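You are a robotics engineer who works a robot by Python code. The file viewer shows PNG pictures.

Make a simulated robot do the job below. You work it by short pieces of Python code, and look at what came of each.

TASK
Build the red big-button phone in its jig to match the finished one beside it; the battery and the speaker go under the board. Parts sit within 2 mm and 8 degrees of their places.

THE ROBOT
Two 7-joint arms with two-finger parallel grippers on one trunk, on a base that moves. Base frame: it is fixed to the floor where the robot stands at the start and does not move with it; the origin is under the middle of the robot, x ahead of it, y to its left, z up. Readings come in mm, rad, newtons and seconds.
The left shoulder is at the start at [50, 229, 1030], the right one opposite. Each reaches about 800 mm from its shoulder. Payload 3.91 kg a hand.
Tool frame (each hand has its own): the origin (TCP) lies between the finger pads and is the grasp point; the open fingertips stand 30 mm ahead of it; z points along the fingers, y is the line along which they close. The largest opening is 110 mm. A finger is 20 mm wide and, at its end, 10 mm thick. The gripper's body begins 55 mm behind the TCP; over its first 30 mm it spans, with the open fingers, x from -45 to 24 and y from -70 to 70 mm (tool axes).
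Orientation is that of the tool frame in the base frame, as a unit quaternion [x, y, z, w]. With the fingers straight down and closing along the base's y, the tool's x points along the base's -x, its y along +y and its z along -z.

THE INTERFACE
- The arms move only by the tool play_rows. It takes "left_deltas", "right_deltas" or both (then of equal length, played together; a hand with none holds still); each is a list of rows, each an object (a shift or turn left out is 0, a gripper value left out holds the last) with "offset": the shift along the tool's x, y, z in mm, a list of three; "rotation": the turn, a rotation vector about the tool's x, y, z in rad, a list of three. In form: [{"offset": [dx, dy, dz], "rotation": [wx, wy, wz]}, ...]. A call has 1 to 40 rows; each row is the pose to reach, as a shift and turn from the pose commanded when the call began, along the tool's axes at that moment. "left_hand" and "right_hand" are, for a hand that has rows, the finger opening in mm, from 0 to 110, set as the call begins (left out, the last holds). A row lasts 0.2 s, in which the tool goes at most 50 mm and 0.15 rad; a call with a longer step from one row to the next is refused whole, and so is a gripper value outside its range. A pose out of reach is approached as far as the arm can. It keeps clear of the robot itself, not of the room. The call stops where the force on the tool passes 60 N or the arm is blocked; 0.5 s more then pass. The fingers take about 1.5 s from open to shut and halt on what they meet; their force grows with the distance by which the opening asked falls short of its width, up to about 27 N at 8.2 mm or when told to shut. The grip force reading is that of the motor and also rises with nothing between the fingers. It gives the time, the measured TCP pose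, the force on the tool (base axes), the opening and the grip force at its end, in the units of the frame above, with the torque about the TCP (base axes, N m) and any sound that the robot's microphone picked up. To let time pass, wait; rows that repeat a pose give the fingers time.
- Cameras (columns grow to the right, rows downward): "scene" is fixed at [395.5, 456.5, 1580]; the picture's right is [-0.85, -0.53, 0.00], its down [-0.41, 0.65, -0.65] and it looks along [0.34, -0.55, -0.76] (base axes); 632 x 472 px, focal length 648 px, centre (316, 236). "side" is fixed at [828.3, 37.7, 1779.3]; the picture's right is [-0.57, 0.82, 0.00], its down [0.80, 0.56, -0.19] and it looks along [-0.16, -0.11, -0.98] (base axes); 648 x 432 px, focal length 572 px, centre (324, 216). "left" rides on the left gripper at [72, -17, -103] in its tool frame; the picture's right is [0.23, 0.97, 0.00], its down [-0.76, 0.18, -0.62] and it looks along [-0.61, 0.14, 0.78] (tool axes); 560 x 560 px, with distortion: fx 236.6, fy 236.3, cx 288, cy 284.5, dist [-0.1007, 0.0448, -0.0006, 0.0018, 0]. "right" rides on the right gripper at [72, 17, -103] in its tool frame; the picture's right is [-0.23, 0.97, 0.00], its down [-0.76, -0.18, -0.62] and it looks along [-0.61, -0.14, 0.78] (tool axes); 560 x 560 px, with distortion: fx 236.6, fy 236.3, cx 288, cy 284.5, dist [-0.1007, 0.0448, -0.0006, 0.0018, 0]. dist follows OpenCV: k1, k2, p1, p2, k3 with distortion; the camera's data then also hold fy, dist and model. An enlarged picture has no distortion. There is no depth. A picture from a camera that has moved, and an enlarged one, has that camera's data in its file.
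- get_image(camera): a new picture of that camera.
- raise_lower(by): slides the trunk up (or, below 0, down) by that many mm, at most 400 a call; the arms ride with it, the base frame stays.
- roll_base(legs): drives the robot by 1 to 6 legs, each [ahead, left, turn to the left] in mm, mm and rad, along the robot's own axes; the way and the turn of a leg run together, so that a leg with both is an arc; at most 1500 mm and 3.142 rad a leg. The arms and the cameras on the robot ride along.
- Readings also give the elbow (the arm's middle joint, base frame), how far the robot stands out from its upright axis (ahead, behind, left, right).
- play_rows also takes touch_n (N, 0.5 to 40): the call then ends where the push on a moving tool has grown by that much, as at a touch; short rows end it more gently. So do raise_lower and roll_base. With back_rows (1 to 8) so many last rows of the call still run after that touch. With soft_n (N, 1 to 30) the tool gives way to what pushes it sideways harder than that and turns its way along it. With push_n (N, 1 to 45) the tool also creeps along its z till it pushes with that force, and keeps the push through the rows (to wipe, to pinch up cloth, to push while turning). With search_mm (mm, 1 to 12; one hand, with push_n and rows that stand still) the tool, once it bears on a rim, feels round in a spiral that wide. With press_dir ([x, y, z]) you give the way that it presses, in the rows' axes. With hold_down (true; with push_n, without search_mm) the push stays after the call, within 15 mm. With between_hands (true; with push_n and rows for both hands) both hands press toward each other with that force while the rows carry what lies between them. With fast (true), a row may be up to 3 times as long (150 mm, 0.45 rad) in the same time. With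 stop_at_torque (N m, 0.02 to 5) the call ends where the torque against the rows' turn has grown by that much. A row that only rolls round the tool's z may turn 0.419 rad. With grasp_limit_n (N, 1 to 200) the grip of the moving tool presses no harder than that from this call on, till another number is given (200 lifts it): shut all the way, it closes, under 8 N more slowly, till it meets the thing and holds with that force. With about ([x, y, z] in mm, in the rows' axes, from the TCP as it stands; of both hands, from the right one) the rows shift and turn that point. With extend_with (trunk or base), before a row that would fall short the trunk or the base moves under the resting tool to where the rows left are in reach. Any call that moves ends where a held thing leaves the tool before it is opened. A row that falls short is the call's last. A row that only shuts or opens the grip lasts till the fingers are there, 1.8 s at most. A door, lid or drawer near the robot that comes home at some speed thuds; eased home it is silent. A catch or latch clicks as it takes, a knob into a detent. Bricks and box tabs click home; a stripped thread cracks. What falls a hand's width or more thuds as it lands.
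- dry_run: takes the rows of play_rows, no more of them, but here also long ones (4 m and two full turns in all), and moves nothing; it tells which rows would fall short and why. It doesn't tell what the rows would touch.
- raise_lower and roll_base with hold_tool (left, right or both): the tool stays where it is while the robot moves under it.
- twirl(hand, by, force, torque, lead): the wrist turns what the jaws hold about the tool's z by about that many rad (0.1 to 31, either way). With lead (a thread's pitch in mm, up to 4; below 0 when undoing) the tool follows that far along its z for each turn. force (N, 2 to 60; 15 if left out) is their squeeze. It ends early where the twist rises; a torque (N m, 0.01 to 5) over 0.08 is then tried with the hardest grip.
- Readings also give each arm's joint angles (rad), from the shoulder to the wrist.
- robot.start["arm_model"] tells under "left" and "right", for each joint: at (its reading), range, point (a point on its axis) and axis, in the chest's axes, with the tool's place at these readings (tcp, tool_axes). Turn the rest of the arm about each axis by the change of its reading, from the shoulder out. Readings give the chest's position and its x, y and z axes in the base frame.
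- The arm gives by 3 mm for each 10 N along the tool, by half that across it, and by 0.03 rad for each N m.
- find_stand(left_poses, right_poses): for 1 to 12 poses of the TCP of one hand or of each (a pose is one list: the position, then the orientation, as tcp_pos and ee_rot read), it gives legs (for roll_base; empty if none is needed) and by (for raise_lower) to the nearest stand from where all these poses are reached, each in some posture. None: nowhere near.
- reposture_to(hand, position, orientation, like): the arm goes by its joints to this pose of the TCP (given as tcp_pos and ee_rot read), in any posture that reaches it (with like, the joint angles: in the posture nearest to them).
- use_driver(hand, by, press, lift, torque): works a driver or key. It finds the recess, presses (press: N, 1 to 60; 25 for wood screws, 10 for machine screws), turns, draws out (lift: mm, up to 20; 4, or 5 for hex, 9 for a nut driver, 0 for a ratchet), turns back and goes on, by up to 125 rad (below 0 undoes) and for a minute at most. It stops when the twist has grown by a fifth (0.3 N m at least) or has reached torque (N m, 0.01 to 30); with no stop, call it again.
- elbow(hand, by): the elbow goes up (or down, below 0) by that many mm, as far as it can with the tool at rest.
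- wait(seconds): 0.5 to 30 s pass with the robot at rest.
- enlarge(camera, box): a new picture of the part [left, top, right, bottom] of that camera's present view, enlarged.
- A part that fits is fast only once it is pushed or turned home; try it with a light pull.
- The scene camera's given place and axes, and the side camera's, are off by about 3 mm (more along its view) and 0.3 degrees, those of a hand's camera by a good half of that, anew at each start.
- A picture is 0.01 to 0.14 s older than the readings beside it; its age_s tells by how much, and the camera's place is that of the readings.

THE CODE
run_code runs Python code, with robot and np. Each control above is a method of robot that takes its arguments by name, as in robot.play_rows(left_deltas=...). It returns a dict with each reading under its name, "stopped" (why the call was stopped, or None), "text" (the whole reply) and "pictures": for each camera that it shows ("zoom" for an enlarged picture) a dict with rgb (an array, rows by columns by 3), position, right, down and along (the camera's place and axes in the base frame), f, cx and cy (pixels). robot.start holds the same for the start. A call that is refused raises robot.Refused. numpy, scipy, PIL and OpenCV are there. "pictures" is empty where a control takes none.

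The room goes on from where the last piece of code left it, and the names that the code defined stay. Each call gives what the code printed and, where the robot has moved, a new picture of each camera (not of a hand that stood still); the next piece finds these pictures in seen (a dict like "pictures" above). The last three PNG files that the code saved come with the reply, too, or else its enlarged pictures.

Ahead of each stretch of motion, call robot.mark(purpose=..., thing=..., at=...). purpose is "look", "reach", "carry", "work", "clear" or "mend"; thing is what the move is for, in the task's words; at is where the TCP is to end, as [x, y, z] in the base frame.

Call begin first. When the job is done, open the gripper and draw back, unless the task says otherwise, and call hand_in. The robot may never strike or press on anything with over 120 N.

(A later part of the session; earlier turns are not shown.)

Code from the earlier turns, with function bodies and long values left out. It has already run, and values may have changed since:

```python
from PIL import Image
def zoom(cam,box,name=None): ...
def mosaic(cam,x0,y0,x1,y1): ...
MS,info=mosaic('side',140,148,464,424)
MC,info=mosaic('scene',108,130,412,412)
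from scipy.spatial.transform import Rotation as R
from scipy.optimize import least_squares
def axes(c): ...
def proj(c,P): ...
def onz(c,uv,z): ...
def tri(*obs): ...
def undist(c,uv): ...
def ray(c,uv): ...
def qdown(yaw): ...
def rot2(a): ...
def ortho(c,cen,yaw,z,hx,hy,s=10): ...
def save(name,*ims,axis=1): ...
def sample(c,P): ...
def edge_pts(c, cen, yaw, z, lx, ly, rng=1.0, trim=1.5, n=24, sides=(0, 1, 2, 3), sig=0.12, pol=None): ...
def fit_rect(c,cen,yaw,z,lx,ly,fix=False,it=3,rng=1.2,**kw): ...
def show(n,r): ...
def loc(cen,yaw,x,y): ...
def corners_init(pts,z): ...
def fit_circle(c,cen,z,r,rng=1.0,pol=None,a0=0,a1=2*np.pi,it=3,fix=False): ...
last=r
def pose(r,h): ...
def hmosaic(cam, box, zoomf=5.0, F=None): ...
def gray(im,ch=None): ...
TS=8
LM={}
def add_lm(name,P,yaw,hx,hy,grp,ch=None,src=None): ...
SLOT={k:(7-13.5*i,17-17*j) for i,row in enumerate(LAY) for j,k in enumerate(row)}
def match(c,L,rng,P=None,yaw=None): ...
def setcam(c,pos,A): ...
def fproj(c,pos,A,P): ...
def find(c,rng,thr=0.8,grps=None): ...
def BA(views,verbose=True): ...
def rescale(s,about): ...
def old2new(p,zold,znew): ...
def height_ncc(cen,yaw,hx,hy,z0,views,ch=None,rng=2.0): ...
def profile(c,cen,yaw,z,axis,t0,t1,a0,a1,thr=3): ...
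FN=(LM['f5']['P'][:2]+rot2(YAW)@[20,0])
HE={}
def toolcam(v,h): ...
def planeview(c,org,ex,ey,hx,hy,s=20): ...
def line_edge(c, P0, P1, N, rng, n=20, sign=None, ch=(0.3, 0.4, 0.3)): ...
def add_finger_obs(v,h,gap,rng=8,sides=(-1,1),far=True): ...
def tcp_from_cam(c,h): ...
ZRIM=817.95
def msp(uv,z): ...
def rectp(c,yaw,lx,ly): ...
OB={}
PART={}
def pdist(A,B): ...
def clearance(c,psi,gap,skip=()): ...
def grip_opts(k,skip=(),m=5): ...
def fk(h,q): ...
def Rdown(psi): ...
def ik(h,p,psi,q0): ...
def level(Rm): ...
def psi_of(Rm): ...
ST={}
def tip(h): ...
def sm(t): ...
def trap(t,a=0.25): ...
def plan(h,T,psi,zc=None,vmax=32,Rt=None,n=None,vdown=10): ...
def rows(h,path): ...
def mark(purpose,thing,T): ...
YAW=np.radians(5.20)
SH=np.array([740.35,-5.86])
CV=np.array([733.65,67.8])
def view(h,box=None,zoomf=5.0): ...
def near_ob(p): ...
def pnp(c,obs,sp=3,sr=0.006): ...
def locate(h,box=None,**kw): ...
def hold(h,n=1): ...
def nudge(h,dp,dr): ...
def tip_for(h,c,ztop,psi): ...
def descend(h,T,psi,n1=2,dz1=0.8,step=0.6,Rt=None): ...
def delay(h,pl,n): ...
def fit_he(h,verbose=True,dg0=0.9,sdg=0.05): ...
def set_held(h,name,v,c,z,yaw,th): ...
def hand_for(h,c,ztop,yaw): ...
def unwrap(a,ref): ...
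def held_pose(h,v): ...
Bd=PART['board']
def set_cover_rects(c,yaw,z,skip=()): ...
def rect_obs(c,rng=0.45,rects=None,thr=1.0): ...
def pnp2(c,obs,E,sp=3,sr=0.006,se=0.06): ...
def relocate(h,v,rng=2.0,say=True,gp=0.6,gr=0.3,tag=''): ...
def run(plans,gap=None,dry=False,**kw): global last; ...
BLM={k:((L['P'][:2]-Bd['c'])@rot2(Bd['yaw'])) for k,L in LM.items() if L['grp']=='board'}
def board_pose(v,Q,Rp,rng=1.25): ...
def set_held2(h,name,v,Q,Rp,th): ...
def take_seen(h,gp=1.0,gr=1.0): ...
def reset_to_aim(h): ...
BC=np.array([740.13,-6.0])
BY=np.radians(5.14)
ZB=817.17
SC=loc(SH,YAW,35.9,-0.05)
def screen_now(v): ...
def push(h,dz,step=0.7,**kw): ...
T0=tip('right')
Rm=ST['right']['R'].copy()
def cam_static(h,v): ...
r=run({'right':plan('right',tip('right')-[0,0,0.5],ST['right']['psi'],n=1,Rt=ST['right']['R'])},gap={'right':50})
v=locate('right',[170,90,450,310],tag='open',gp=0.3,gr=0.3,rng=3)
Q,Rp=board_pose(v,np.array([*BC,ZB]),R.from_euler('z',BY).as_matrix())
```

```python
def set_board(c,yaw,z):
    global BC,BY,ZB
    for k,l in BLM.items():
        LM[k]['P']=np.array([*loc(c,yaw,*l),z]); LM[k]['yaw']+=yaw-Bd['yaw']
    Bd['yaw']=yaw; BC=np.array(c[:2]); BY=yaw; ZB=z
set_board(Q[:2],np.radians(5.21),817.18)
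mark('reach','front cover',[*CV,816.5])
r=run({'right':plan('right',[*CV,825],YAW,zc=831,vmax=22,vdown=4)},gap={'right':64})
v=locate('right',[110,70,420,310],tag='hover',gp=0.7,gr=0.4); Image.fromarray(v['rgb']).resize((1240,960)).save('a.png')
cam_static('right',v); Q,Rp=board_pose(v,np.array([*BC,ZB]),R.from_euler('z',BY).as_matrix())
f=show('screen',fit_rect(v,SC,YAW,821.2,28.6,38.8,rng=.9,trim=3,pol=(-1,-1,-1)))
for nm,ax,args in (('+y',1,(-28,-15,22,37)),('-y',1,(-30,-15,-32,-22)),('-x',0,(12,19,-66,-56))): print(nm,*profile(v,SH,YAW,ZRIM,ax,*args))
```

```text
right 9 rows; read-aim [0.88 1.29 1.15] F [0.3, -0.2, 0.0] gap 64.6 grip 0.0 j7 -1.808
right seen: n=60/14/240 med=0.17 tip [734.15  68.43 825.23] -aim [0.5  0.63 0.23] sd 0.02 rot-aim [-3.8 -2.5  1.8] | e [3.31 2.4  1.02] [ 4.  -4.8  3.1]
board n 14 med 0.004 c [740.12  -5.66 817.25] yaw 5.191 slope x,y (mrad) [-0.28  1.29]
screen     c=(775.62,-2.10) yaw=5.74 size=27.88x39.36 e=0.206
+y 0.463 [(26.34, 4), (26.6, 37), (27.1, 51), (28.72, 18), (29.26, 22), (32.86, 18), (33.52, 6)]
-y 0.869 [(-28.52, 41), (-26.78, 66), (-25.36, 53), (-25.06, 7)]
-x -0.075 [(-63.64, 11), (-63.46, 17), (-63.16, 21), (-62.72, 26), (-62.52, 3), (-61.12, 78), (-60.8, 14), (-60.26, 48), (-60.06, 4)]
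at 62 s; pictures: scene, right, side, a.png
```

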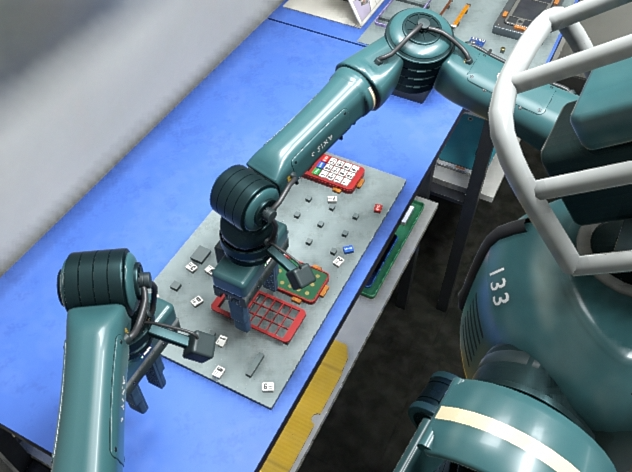

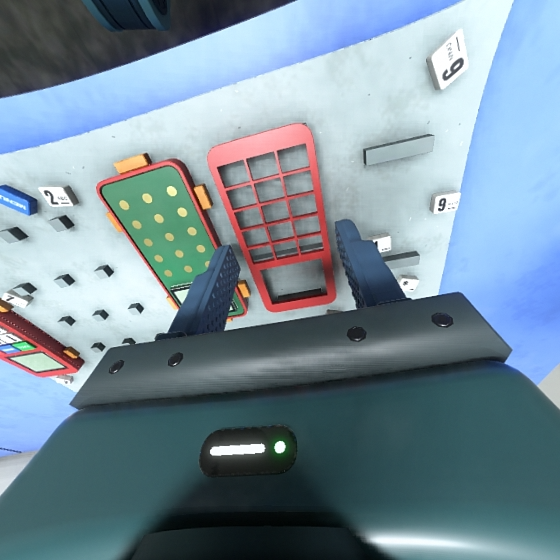

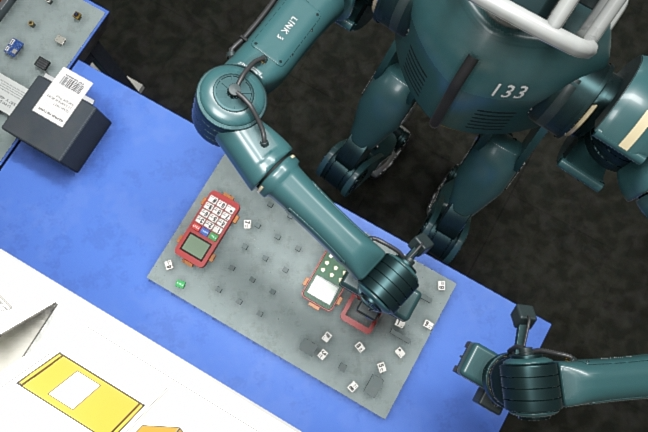

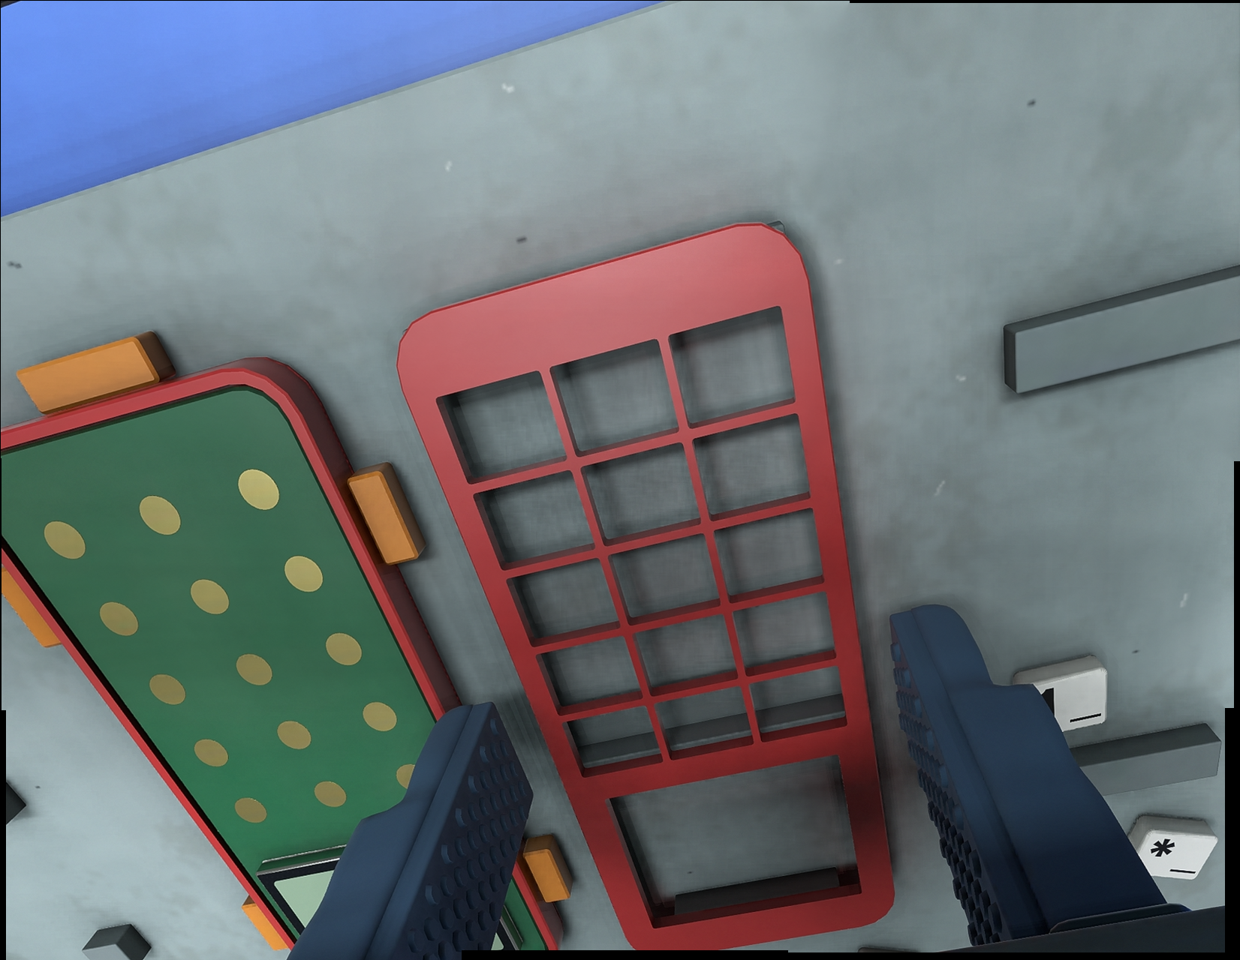

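```python
CT=loc(SH,YAW,-0.04,0.13)
set_board(np.array([740.13,-5.69]),np.radians(5.2),817.2)
r=run({'right':plan('right',[*CV,816.6],YAW,n=4)})
v=locate('right',[110,70,420,310],tag='down')
def cover_pose(v,Q,Rp,skip=(),rng=0.6,say=True):
    for it in range(2):
        yw=np.arctan2(Rp[1,0],Rp[0,0]); rs={}
        for k,(x,y) in SLOT.items():
            if k in skip: continue
            P=Q+Rp@[x,y,0]; rs[k]=dict(c=P[:2],yaw=yw,z=P[2],lx=12.19,ly=15.68,trim=2,n=4,pol=(1,-.2,-.2))
        P=Q+Rp@[36,0,0]; rs['w']=dict(c=P[:2],yaw=yw,z=P[2],lx=34.8,ly=44.8,trim=3,n=10,pol=(1,-.2,-.2))
        D=[]
        for k,q in rs.items():
            E=rect_obs(v,rng=rng if it==0 else .4,rects={k:q}); l=SLOT.get(k,(36,0))
            for e in E:
                n=np.round(e[2:4]@rot2(yw)); D.append((e[0],e[1],*n,n@l+(q['lx'] if n[0] else q['ly'])/2))
        D=np.array(D); ry=np.c_[(D[:,0]+.5-v['cx'])/v['f'],(D[:,1]+.5-v['cy'])/v['f'],np.ones(len(D))]@axes(v)
        def res(x):
            R2=R.from_rotvec(x[3:]/100).as_matrix()@Rp; o=(v['position']-Q-x[:3])@R2; d=ry@R2
            L=o[:2]+d[:,:2]*(-o[2]/d[:,2])[:,None]; return ((L*D[:,2:4]).sum(1)-D[:,4])/.04
        s=least_squares(res,np.zeros(6),loss='cauchy',f_scale=2); Q=Q+s.x[:3]; Rp=R.from_rotvec(s.x[3:]/100).as_matrix()@Rp
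    if say: print('cover n',len(D),'med',round(np.median(abs(s.fun))*.04,3),'c',Q,'yaw',round(np.degrees(np.arctan2(Rp[1,0],Rp[0,0])),3),'slope',Rp[2,:2]*1000)
    return Q,Rp
if abs(v['tip'][2]-816.6)<0.8:
    set_cover_rects(CV,YAW,819.2,skip=SLOT)
    r=run({'right':plan('right',[*CV,816.6],YAW,n=1)},gap={'right':0},grasp_limit_n=14)
    v=locate('right',[110,70,420,310],tag='close')
    Q,Rp=cover_pose(v,np.array([*CV,819.2]),R.from_euler('z',YAW).as_matrix(),rng=1.0)
    set_held2('right','cover',v,Q,Rp,3.2)
Image.fromarray(v['rgb']).resize((1240,960)).save('a.png')
```

```text
right 4 rows; read-aim [0.44 0.03 0.77] F [0.5, 0.2, 0.5] gap 64.6 grip 0.1 j7 -1.805
right seen: n=54/14/240 med=0.18 tip [733.98  67.6  817.06] -aim [ 0.33 -0.2   0.46] sd 0.02 rot-aim [-2.6 -2.5  1.6] | e [3.44 2.05 1.41] [ 3.7 -5.9  3.7]
right 1 rows; read-aim [-0.01 -0.32  0.78] F [0.0, 0.5, 1.4] gap 57.3 grip 13.2 j7 -1.805
right seen: n=54/15/0 med=0.53 tip [733.46  67.47 817.16] -aim [-0.19 -0.33  0.56] sd 0.03 rot-aim [1.2 1.7 1.6] | e [3.2  1.73 1.78] [ 6.7 -2.4  4.1]
cover n 274 med 0.012 c [733.78  67.52 819.25] yaw 5.194 slope [-0.41 -2.99]
in hand [-0.32  0.03 27.9 ]
at 64 s; pictures: scene, right, side, a.png
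```

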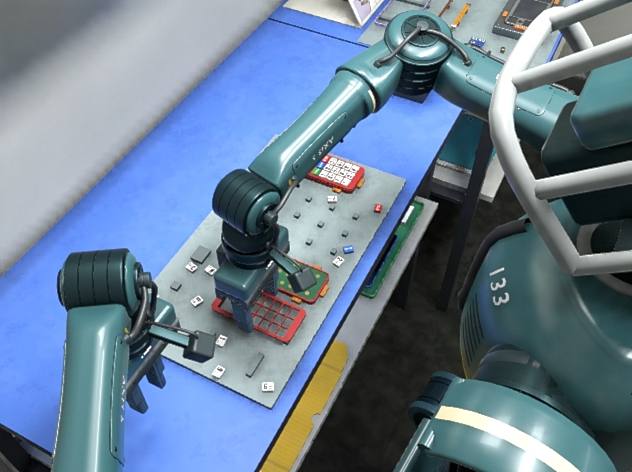

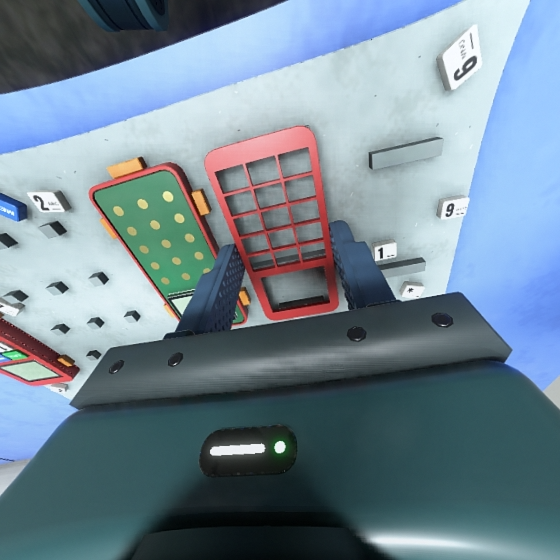

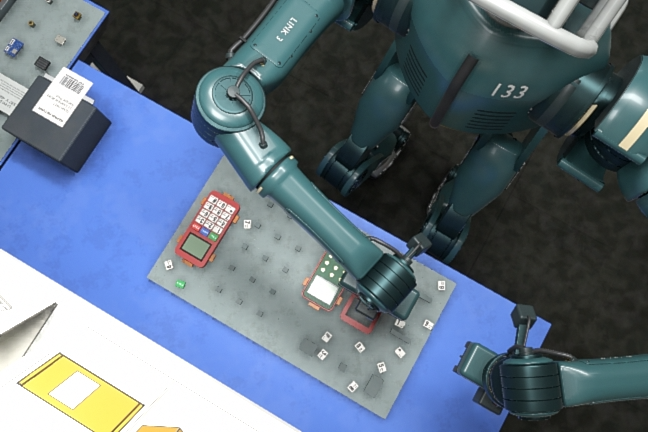

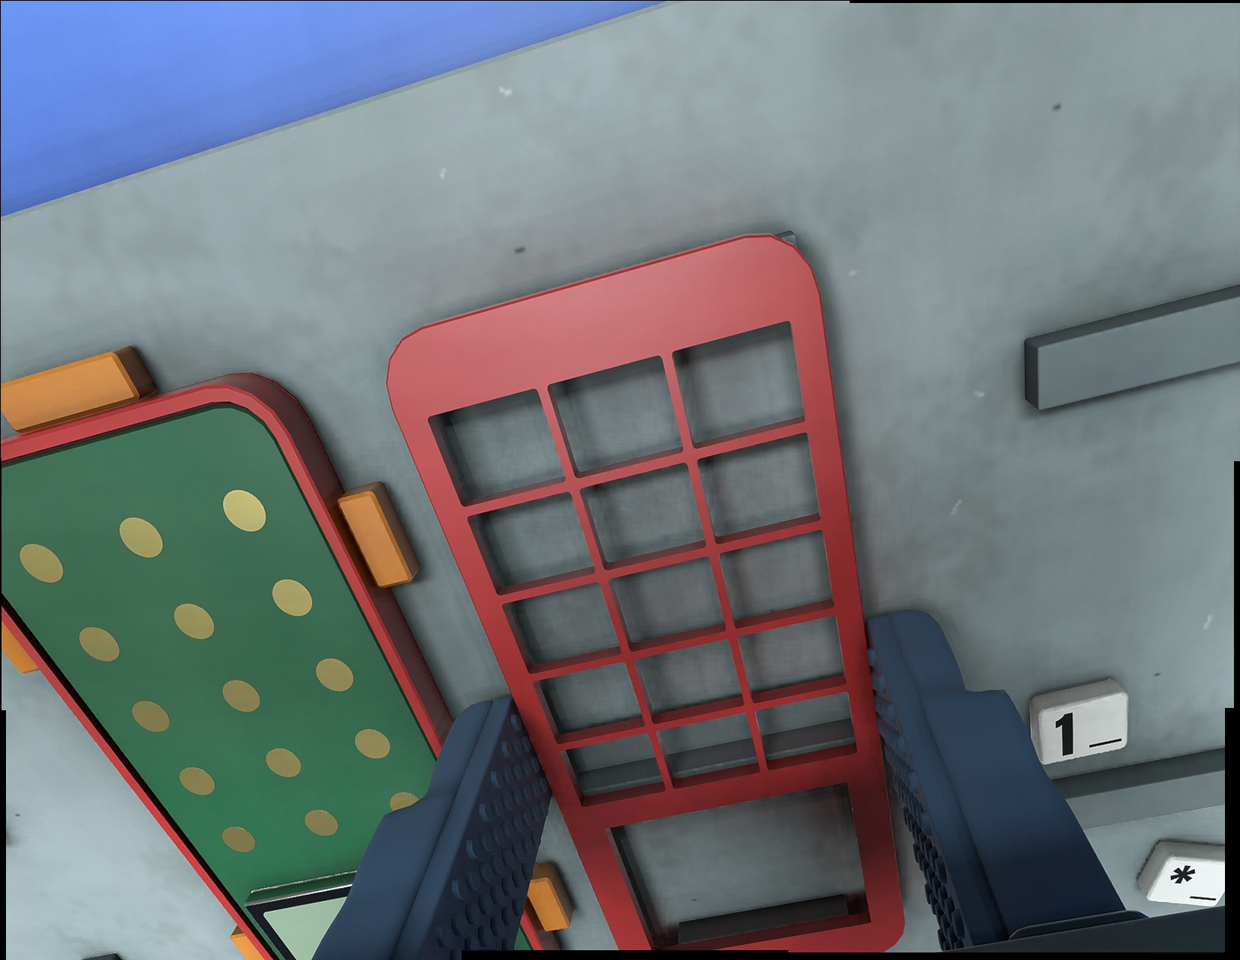

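```python
OB.pop('cover')
for k in BLM:
    if not k.startswith('bc') and LM[k]['hx']>4:
        LM[k]['T']=LM[k]['T'][6:-6,6:-6].copy(); LM[k]['hx']=LM[k]['hy']=3.75
T,Rt=hand_for('right',CT,821.2+3.2+1.9,YAW); psi=unwrap(psi_of(Rt),0.1)
mark('carry','front cover',T-[0,0,5])
r=run({'right':plan('right',T,psi,zc=829,Rt=Rt,vmax=16,vdown=3)})
BOXC=[110,70,420,310]
def cover_now(v):
    Q,yw,Rp=held_pose('right',v); Q2,Rp2=cover_pose(v,Q,Rp); d=(Q2[:2]-CT)@rot2(YAW); dy=np.arctan2(Rp2[1,0],Rp2[0,0])-YAW
    print('   off',d,'at window',d+[0,36*dy],'slip',Q2-Q); return Q2,Rp2
v=locate('right',BOXC,tag='carry',gp=0.6,gr=0.4); Q,Rp=cover_now(v); Image.fromarray(v['rgb']).resize((1240,960)).save('a.png')
```

```text
right 11 rows; read-aim [-1.53  1.38 -1.39] F [-0.2, -0.1, 0.4] gap 57.2 grip 12.5 j7 -1.854
right seen: n=50/10/0 med=0.53 tip [739.19  -5.88 823.38] -aim [-0.79 -0.1  -0.82] sd 0.08 rot-aim [-6.   1.2  0. ] | e [2.49 1.96 0.74] [-0.1 -2.4  3. ]
cover n 274 med 0.009 c [739.5   -5.82 825.49] yaw 5.19 slope [-2.  -6.1]
   off [-0.8  -0.01] at window [-0.8  -0.02] slip [-0.    0.    0.01]
at 66 s; pictures: scene, right, side, a.png
```

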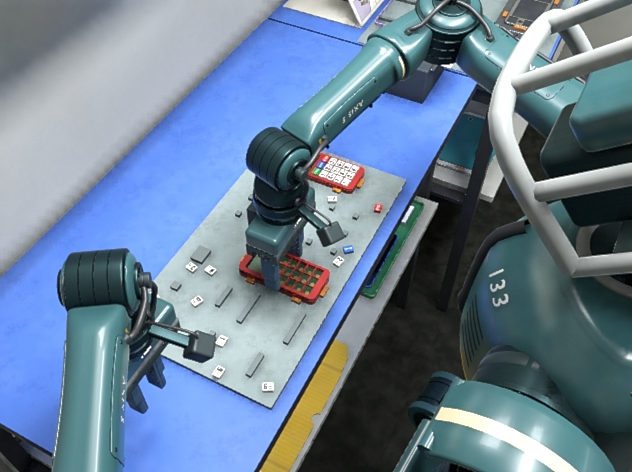

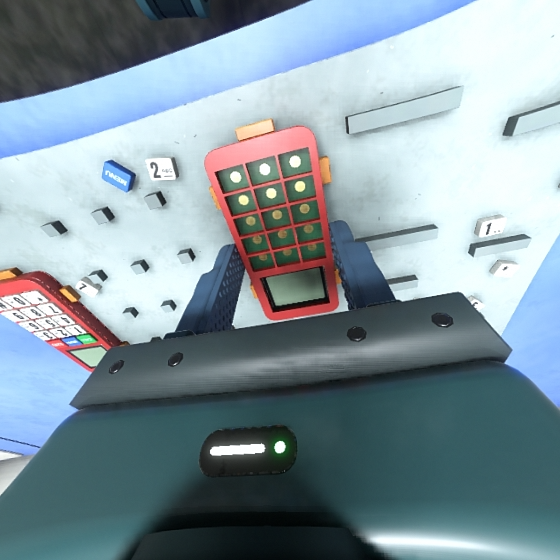

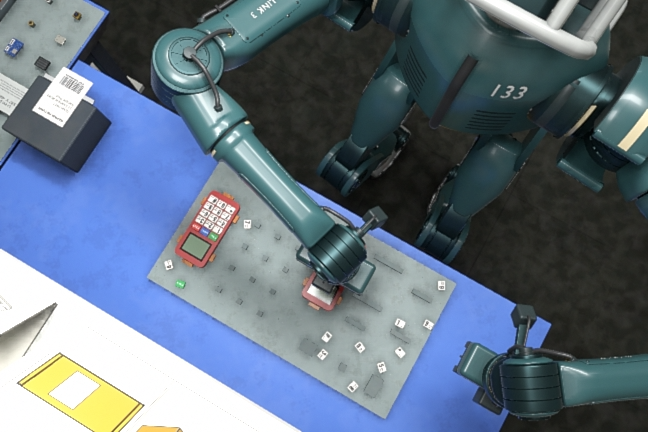

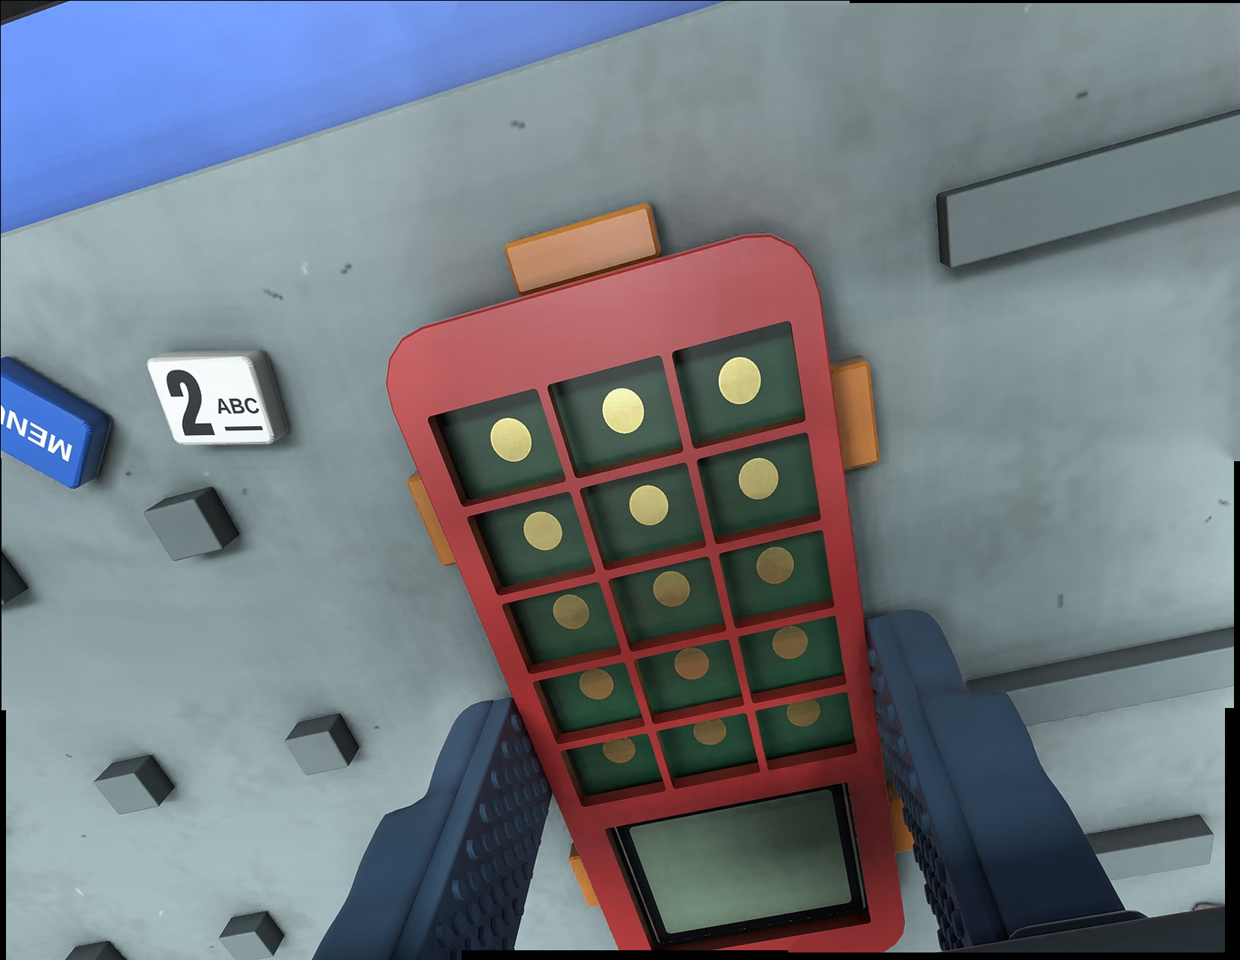

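```python
T,Rt=hand_for('right',CT,ZRIM+3.2+0.3,YAW)
r=run({'right':descend('right',T,psi,n1=2,dz1=0.3,step=0.5,Rt=Rt)},touch_n=2.0)
v=locate('right',BOXC,tag='touch',gp=0.0,gr=0.3); Q,Rp=cover_now(v); Image.fromarray(v['rgb']).resize((1240,960)).save('a.png')
```

```text
right 11 rows; read-aim [1.2  0.39 1.18] F [0.4, -0.4, 0.4] gap 57.2 grip 12.5 j7 -1.859
  >> stopped in row 11 (right hand): the force on the tool changed by as much as was asked; the comm []
right seen: n=49/13/0 med=0.68 tip [740.1   -5.54 820.1 ] -aim [0.12 0.24 0.75] sd 0.1 rot-aim [1.7 5.  0.1] | e [3.07 2.12 1.37] [5.2 1.8 3.1]
cover n 274 med 0.008 c [740.42  -5.48 822.22] yaw 5.2 slope [-5.42  2.07]
   off [0.14 0.24] at window [0.14 0.24] slip [-0.01  0.01  0.03]
at 69 s; pictures: scene, right, side, a.png
```

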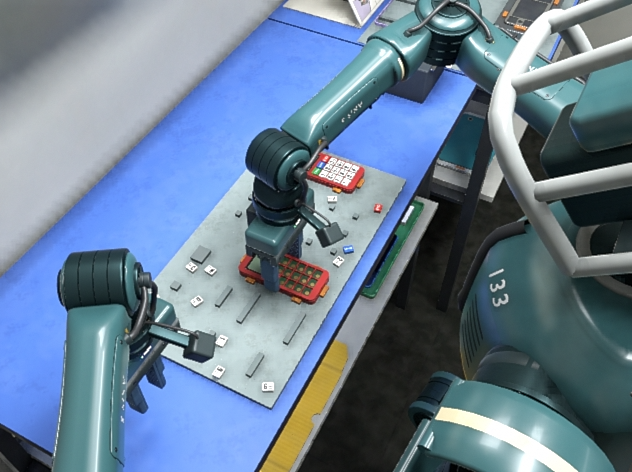

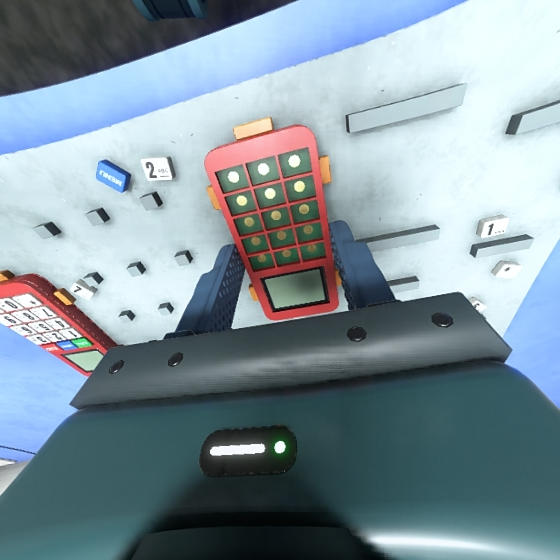

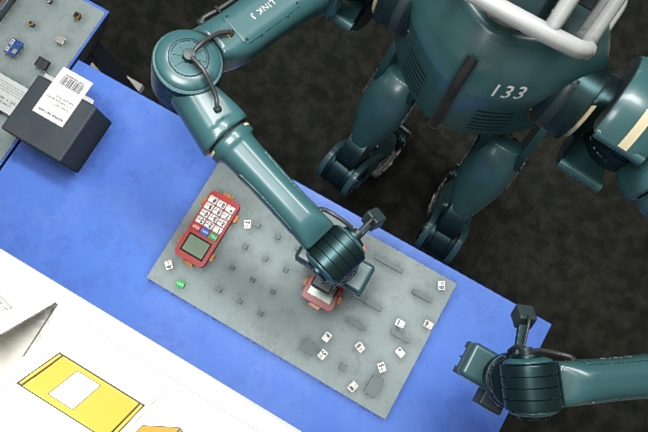

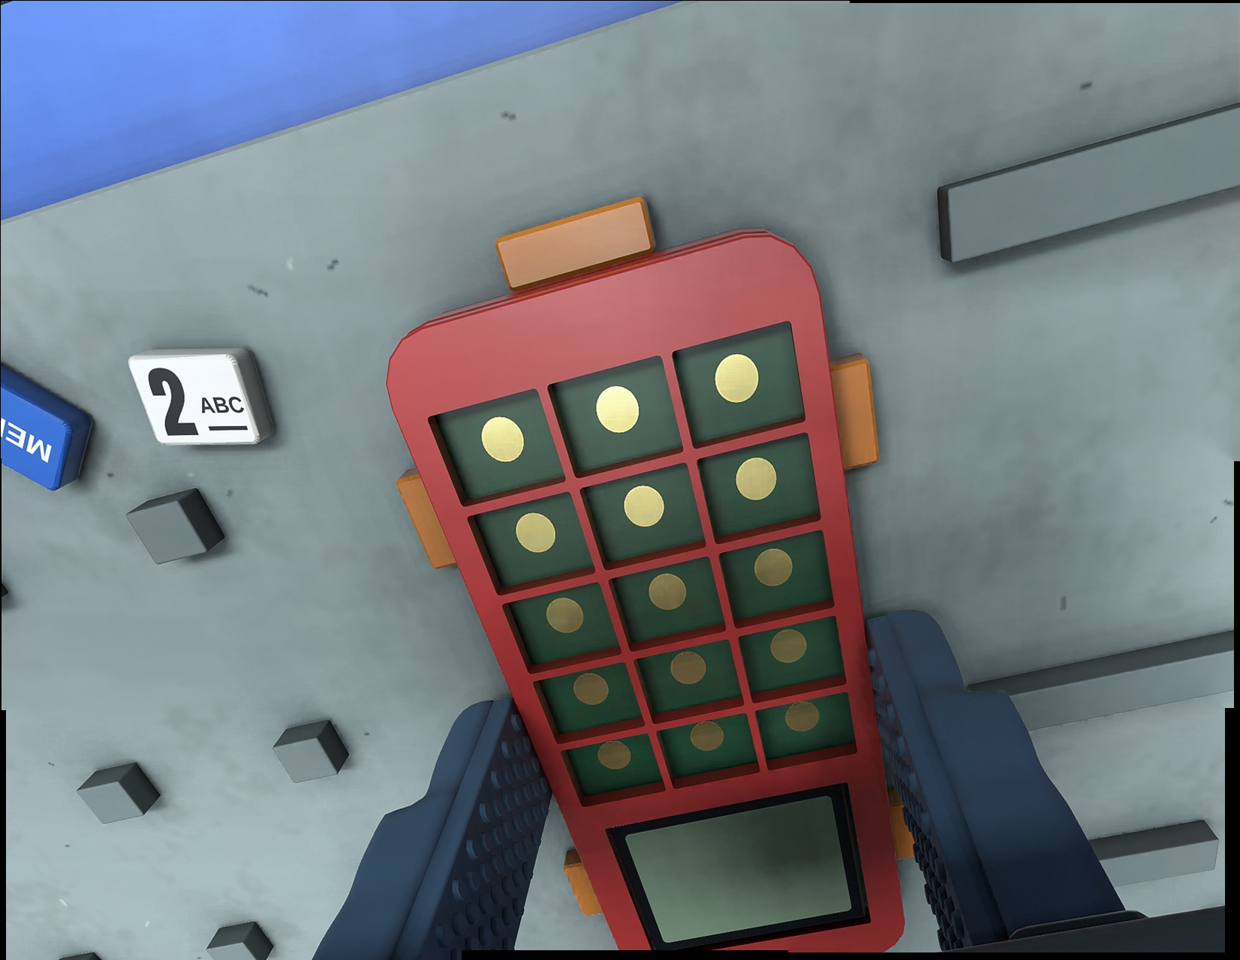

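```python
mark('work','front cover',tip('right')-[0,0,1])
nudge('right',np.array([0.1,0.15,0]),np.zeros(3))
T,Rt=hand_for('right',CT,ZRIM+3.2-4.5,YAW)
r=run({'right':descend('right',T,psi,n1=1,dz1=0.5,step=0.7,Rt=Rt)},touch_n=14)
if not r['stopped']: reset_to_aim('right')
v=locate('right',BOXC,tag='press',gp=0.0,gr=0.0,rng=3); Q,Rp=cover_now(v); Image.fromarray(v['rgb']).resize((1240,960)).save('a.png')
```

```text
!! far from aim
right 8 rows; read-aim [-0.38  0.93  4.37] F [-0.3, -0.9, 7.8] gap 57.3 grip 13.2 j7 -1.857
  >>  ['heard: snap']
right seen: n=41/16/0 med=0.66 tip [739.94  -5.85 818.94] -aim [-0.04 -0.07  4.39] sd 0.07 rot-aim [ 2.4  5.3 -0.8] | e [3.01 1.94 5.45] [6.4 3.6 2.3]
cover n 274 med 0.009 c [740.24  -5.79 821.15] yaw 5.163 slope [-4.5   2.03]
   off [-0.06 -0.05] at window [-0.06 -0.07] slip [-0.02  0.02  0.12]
at 71 s; pictures: scene, side, a.png
```

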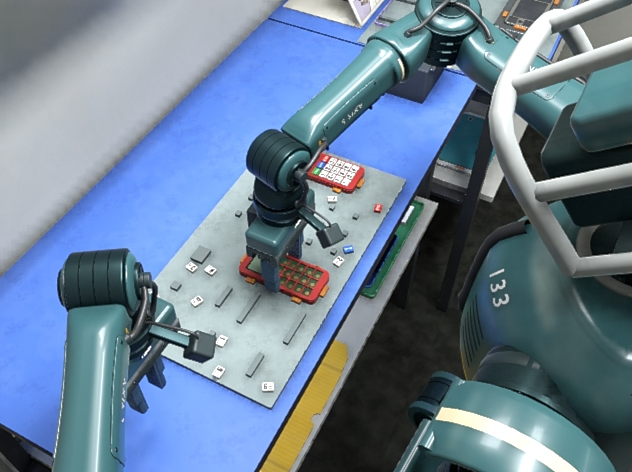

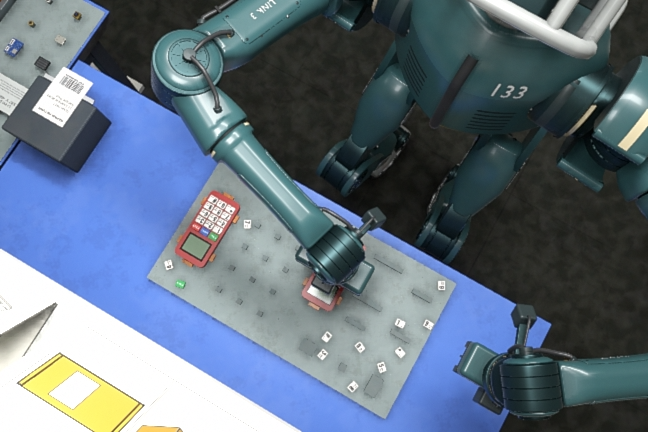

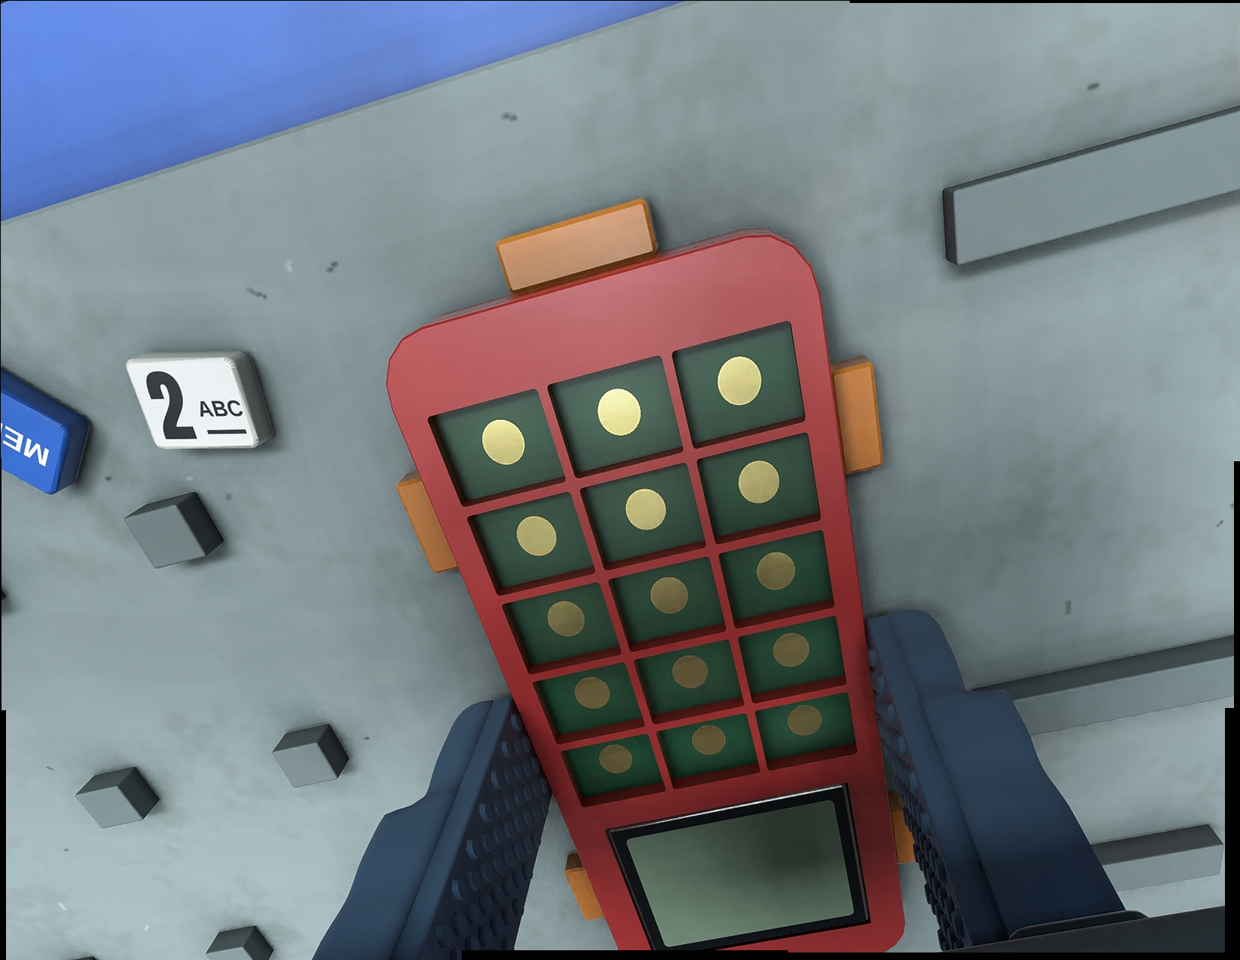

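```python
T0=tip('right'); Rm=ST['right']['R'].copy()
r=run({'right':([(T0+[0,0,d],Rm) for d in (2.2,4.2,5.4,5.4,5.4)],ST['right']['psi'])})
print(r.get('right_mean force'))
for k in BLM: LM[k]['on']=False
v=locate('right',BOXC,tag='pull',gp=0.0,gr=0.0,rng=3); Q,Rp=cover_now(v); Qb,Rb=board_pose(v,np.array([*BC,Q[2]-4]),Rp)
print('cover above board',Q[2]-Qb[2])
mark('clear','front cover',tip('right'))
T=tip('right')-[0,0,max(0,Q[2]-821.1)]
r=run({'right':plan('right',T,ST['right']['psi'],n=1,Rt=ST['right']['R'])},gap={'right':63})
v=locate('right',BOXC,tag='open',gp=0.3,gr=0.2,rng=3)
Q,Rp=cover_pose(v,np.array([*CT,821.2]),R.from_euler('z',YAW).as_matrix()); Qb,Rb=board_pose(v,np.array([*BC,ZB]),Rp)
Image.fromarray(v['rgb']).resize((1240,960)).save('a.png')
```

```text
right 5 rows; read-aim [ 0.27 -0.19 -1.33] F [-0.4, 0.6, -0.9] gap 57.2 grip 12.7 j7 -1.859
[0.12, -0.02, -0.77]
right seen: n=32/1/0 med=0.66 tip [739.75  -5.91 820.33] -aim [-0.23 -0.12  0.38] sd 0.23 rot-aim [ 3.4  6.2 -0.4] | e [2.85 1.85 1.45] [7.3 4.6 2.6]
cover n 274 med 0.009 c [740.06  -5.85 822.55] yaw 5.182 slope [-5.22  3.  ]
   off [-0.25 -0.09] at window [-0.25 -0.1 ] slip [-0.02  0.01  0.12]
board n 15 med 0.016 c [739.92  -5.75 818.63] yaw 5.181 slope x,y (mrad) [0.61 4.73]
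cover above board 3.920720374997245
right 1 rows; read-aim [-0.52 -0.6   1.03] F [0.3, 0.3, -0.3] gap 65.5 grip 0.1 j7 -1.852
right seen: n=33/1/0 med=0.57 tip [740.08  -6.25 818.31] -aim [ 0.1  -0.47 -0.2 ] sd 0.22 rot-aim [ 6.  -1.4 -0.8] | e [2.96 1.42 0.87] [10.  -3.   2.3]
cover n 275 med 0.008 c [740.04  -5.74 820.87] yaw 5.248 slope [-2.91 -3.45]
board n 15 med 0.021 c [739.91  -5.67 816.97] yaw 5.252 slope x,y (mrad) [ 3.88 -1.07]
at 73 s; pictures: scene, right, side, a.png
```

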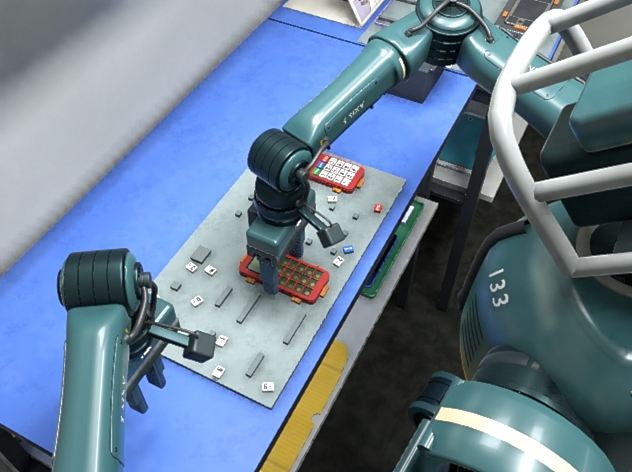

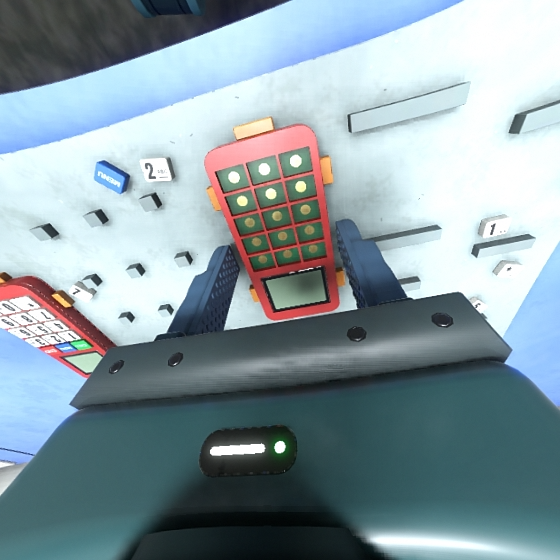

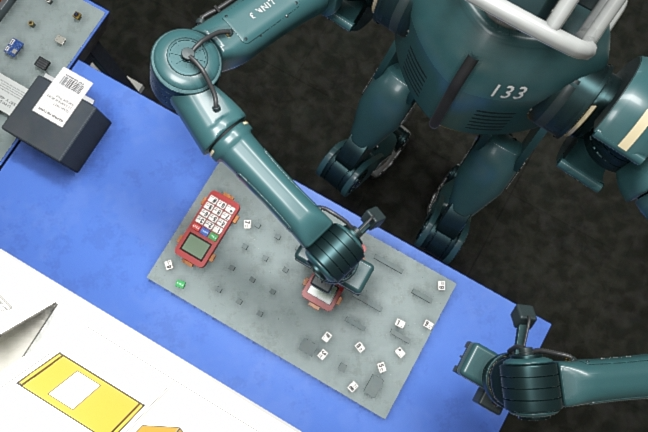

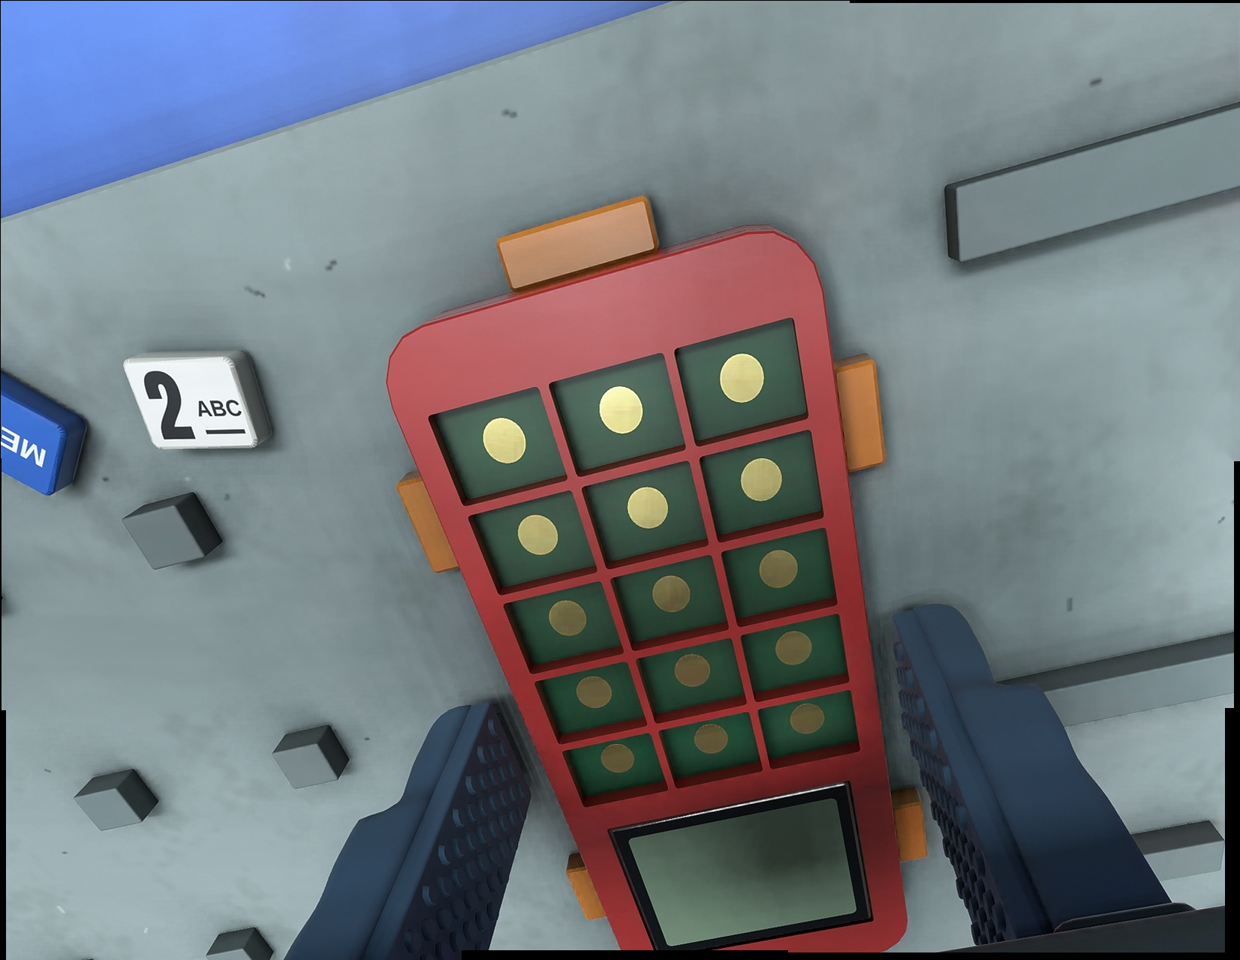

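```python
def fixed(cam,box,z=6.0):
    a=hmosaic(cam,box,z); ref=MS if cam=='side' else MC; setcam(a,ref['position'],axes(ref)); return a
FV=fixed('side',[160,185,262,275])
f=show('fin screen',fit_rect(FV,loc(FN,YAW,36,0),YAW,821.25,28.6,38.8,rng=1.0,trim=3,pol=(-1,-1,-1)))
FN2=loc(f,YAW,-36,0); print(FN,FN2)
KT={}
for k,(x,y) in SLOT.items():
    ch=None if len(k)==1 else ((0,1,0) if k=='END' else (1,0,0)); hx,hy=(4.75,6.5) if len(k)==1 else (3.5,6.5)
    P=np.array([*loc(FN2,YAW,x,y),823.74]); KT[k]=dict(P=P,yaw=YAW,hx=hx,hy=hy,ch=ch,T=gray(ortho(FV,P,YAW,823.74,hx,hy,TS),ch),grp='placed',on=True)
def key_match(v,k,P,yaw,rng=1.25,span=2.0):
    ys=yaw+np.radians(np.linspace(-span,span,9)); ms=[match(v,KT[k],rng,P=np.array(P,float),yaw=y) for y in ys]
    sc=np.array([m[1] if m else -1 for m in ms]); i=int(sc.argmax())
    if sc[i]<0: return None
    y=ys[i]
    if 0<i<8 and sc[i-1]>0 and sc[i+1]>0: y+=(ys[1]-ys[0])*0.5*(sc[i-1]-sc[i+1])/(sc[i-1]-2*sc[i]+sc[i+1])
    m=match(v,KT[k],rng,P=np.array(P,float),yaw=y) or ms[i]
    return m[2],y,m[1]
for k in SLOT:
    p=PART[k]; out=[key_match(c,k,[*p['c'],815.36],p['yaw'],rng=1.5,span=3) for c in (MS,MC)]
    c=np.mean([o[0][:2] for o in out],0); y=np.mean([o[1] for o in out])
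    print(k,(c-p['c'])@rot2(y),round(np.degrees(y-p['yaw']),2),[round(o[2],3) for o in out],(out[0][0]-out[1][0])[:2]); p['c']=c; p['yaw']=y
```

```text
fin screen c=(840.07,-219.76) yaw=5.20 size=28.67x38.84 e=0.005
[ 804.28 -222.8 ] [ 804.22 -223.02]
CALL [ 0.17 -0.83] 0.06 [0.989, 0.958] [-0.01 -0.02]
MENU [-0.06 -0.11] 0.25 [0.98, 0.982] [-0.01  0.  ]
END [0.05 0.08] -0.94 [0.985, 0.972] [ 0. -0.]
1 [-0.06 -0.21] -1.2 [0.992, 0.992] [-0.   -0.03]
2 [0.   0.02] -0.55 [0.992, 0.987] [0. 0.]
3 [ 0.02 -0.16] -0.84 [0.989, 0.985] [-0.    0.01]
4 [ 0.14 -0.13] -0.28 [0.996, 0.978] [-0.   -0.01]
5 [ 0.01 -0.19] -0.63 [0.991, 0.988] [0.   0.01]
6 [-0.25 -0.04] -0.47 [0.99, 0.992] [-0.02 -0.01]
7 [-0.24 -0.  ] -0.56 [0.996, 0.977] [-0.01  0.02]
8 [-0.11  0.03] -0.71 [0.994, 0.992] [ 0.01 -0.  ]
9 [-0.02 -0.23] -0.67 [0.995, 0.994] [-0.   -0.01]
* [-0.02 -0.22] -0.82 [0.991, 0.993] [ 0.02 -0.01]
0 [-0.07 -0.13] -1.2 [0.995, 0.992] [0. 0.]
# [-0.01 -0.17] -1.14 [0.995, 0.993] [ 0. -0.]
at 73 s; pictures: 527_zoom.png, 528_zoom.png
```

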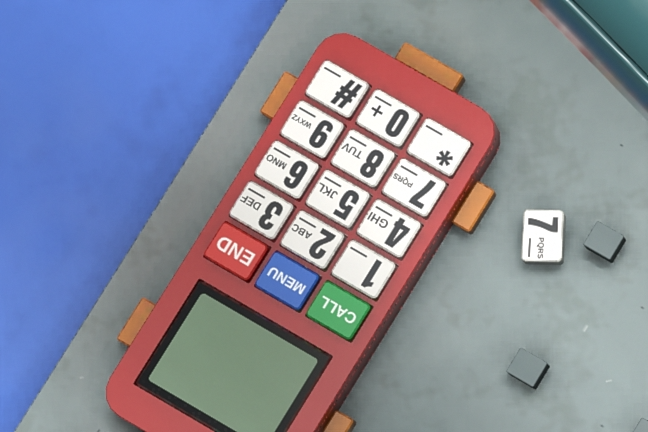

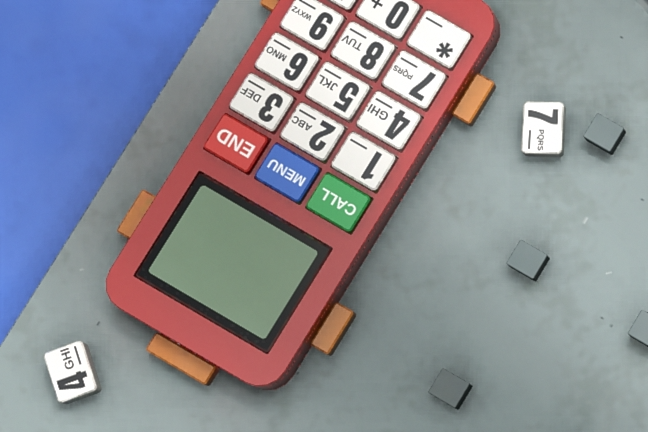

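```python
WIDE=[30,45,550,315]
def view(h,box=None,zoomf=None):
    v=hmosaic(h,box or WIDE,zoomf or (4.0 if box is None else 5.0)); v['tcp']=pose(last,h)
    s=ST[h]; setcam(v,s['p']+s['R']@HE[h]['t'],HE[h]['A']@s['R'].T)
    return v
def crop(v,P,w=330,hh=260):
    u=proj(v,P)[0].astype(int); return v['rgb'][max(0,u[1]-hh):u[1]+hh,max(0,u[0]-w):u[0]+w]
ZK=815.36; DEPTH=1.85; JOB={}
def key_hover(h,k,psi_deg,off=0,zh=821,zc=832,extra=None):
    p=PART[k]; q=round((np.radians(psi_deg)-p['yaw'])/(np.pi/2)); psi=p['yaw']+q*np.pi/2+np.radians(0.3)
    w=15 if q%2==0 else 11.5; G=loc(p['c'],psi,off,0)
    print(k,'psi',round(np.degrees(psi),1),'clear',clearance(G,psi,w+5,(k,)))
    JOB[h]=dict(k=k,q=q,psi=psi,G=G,w=w)
    mark('reach',f'key {k}',[*G,ZK-DEPTH])
    pl={h:plan(h,[*G,zh],psi,zc=zc,vmax=28,vdown=5)}
    if extra: pl.update(extra)
    r=run(pl,gap={h:w+5.2})
    return locate(h,tag='hover',gp=0.7,gr=0.4,rng=2.5)
v=key_hover('right','END',16)
A1=fixed('side',[296,228,372,316]); A2=fixed('scene',[234,240,334,308])
for a in (A1,A2):
    try:
        Q,Rp=cover_pose(a,np.array([*CT,821.15]),R.from_euler('z',YAW).as_matrix()); board_pose(a,np.array([*BC,ZB]),Rp)
    except Exception as e: print(e)
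save('a.png',A1['rgb'],A2['rgb'],crop(v,tip('right')))
```

```text
END psi 15.1 clear (15.4, 'post00')
right 14 rows; read-aim [-1.25 -0.92 -0.03] F [-0.2, 0.4, 0.1] gap 20.3 grip 0.1 j7 -2.189
right seen: n=57/3/0 med=0.70 tip [ 686.05 -196.08  821.5 ] -aim [-0.88 -0.37  0.5 ] sd 0.05 rot-aim [ 2.  -2.8 -7.1] | e [1.95 1.45 1.51] [ 7.2 -4.7 -4.2]
cover n 280 med 0.029 c [739.86  -5.79 819.7 ] yaw 5.244 slope [-6.59 -1.47]
board n 15 med 0.007 c [739.91  -5.65 817.16] yaw 5.183 slope x,y (mrad) [-3.86 -1.09]
cover n 280 med 0.057 c [740.68  -6.59 819.84] yaw 5.316 slope [1.03 2.54]
board n 15 med 0.004 c [739.96  -5.71 817.18] yaw 5.17 slope x,y (mrad) [-0.29 -0.37]
at 76 s; pictures: scene, right, side, a.png
```

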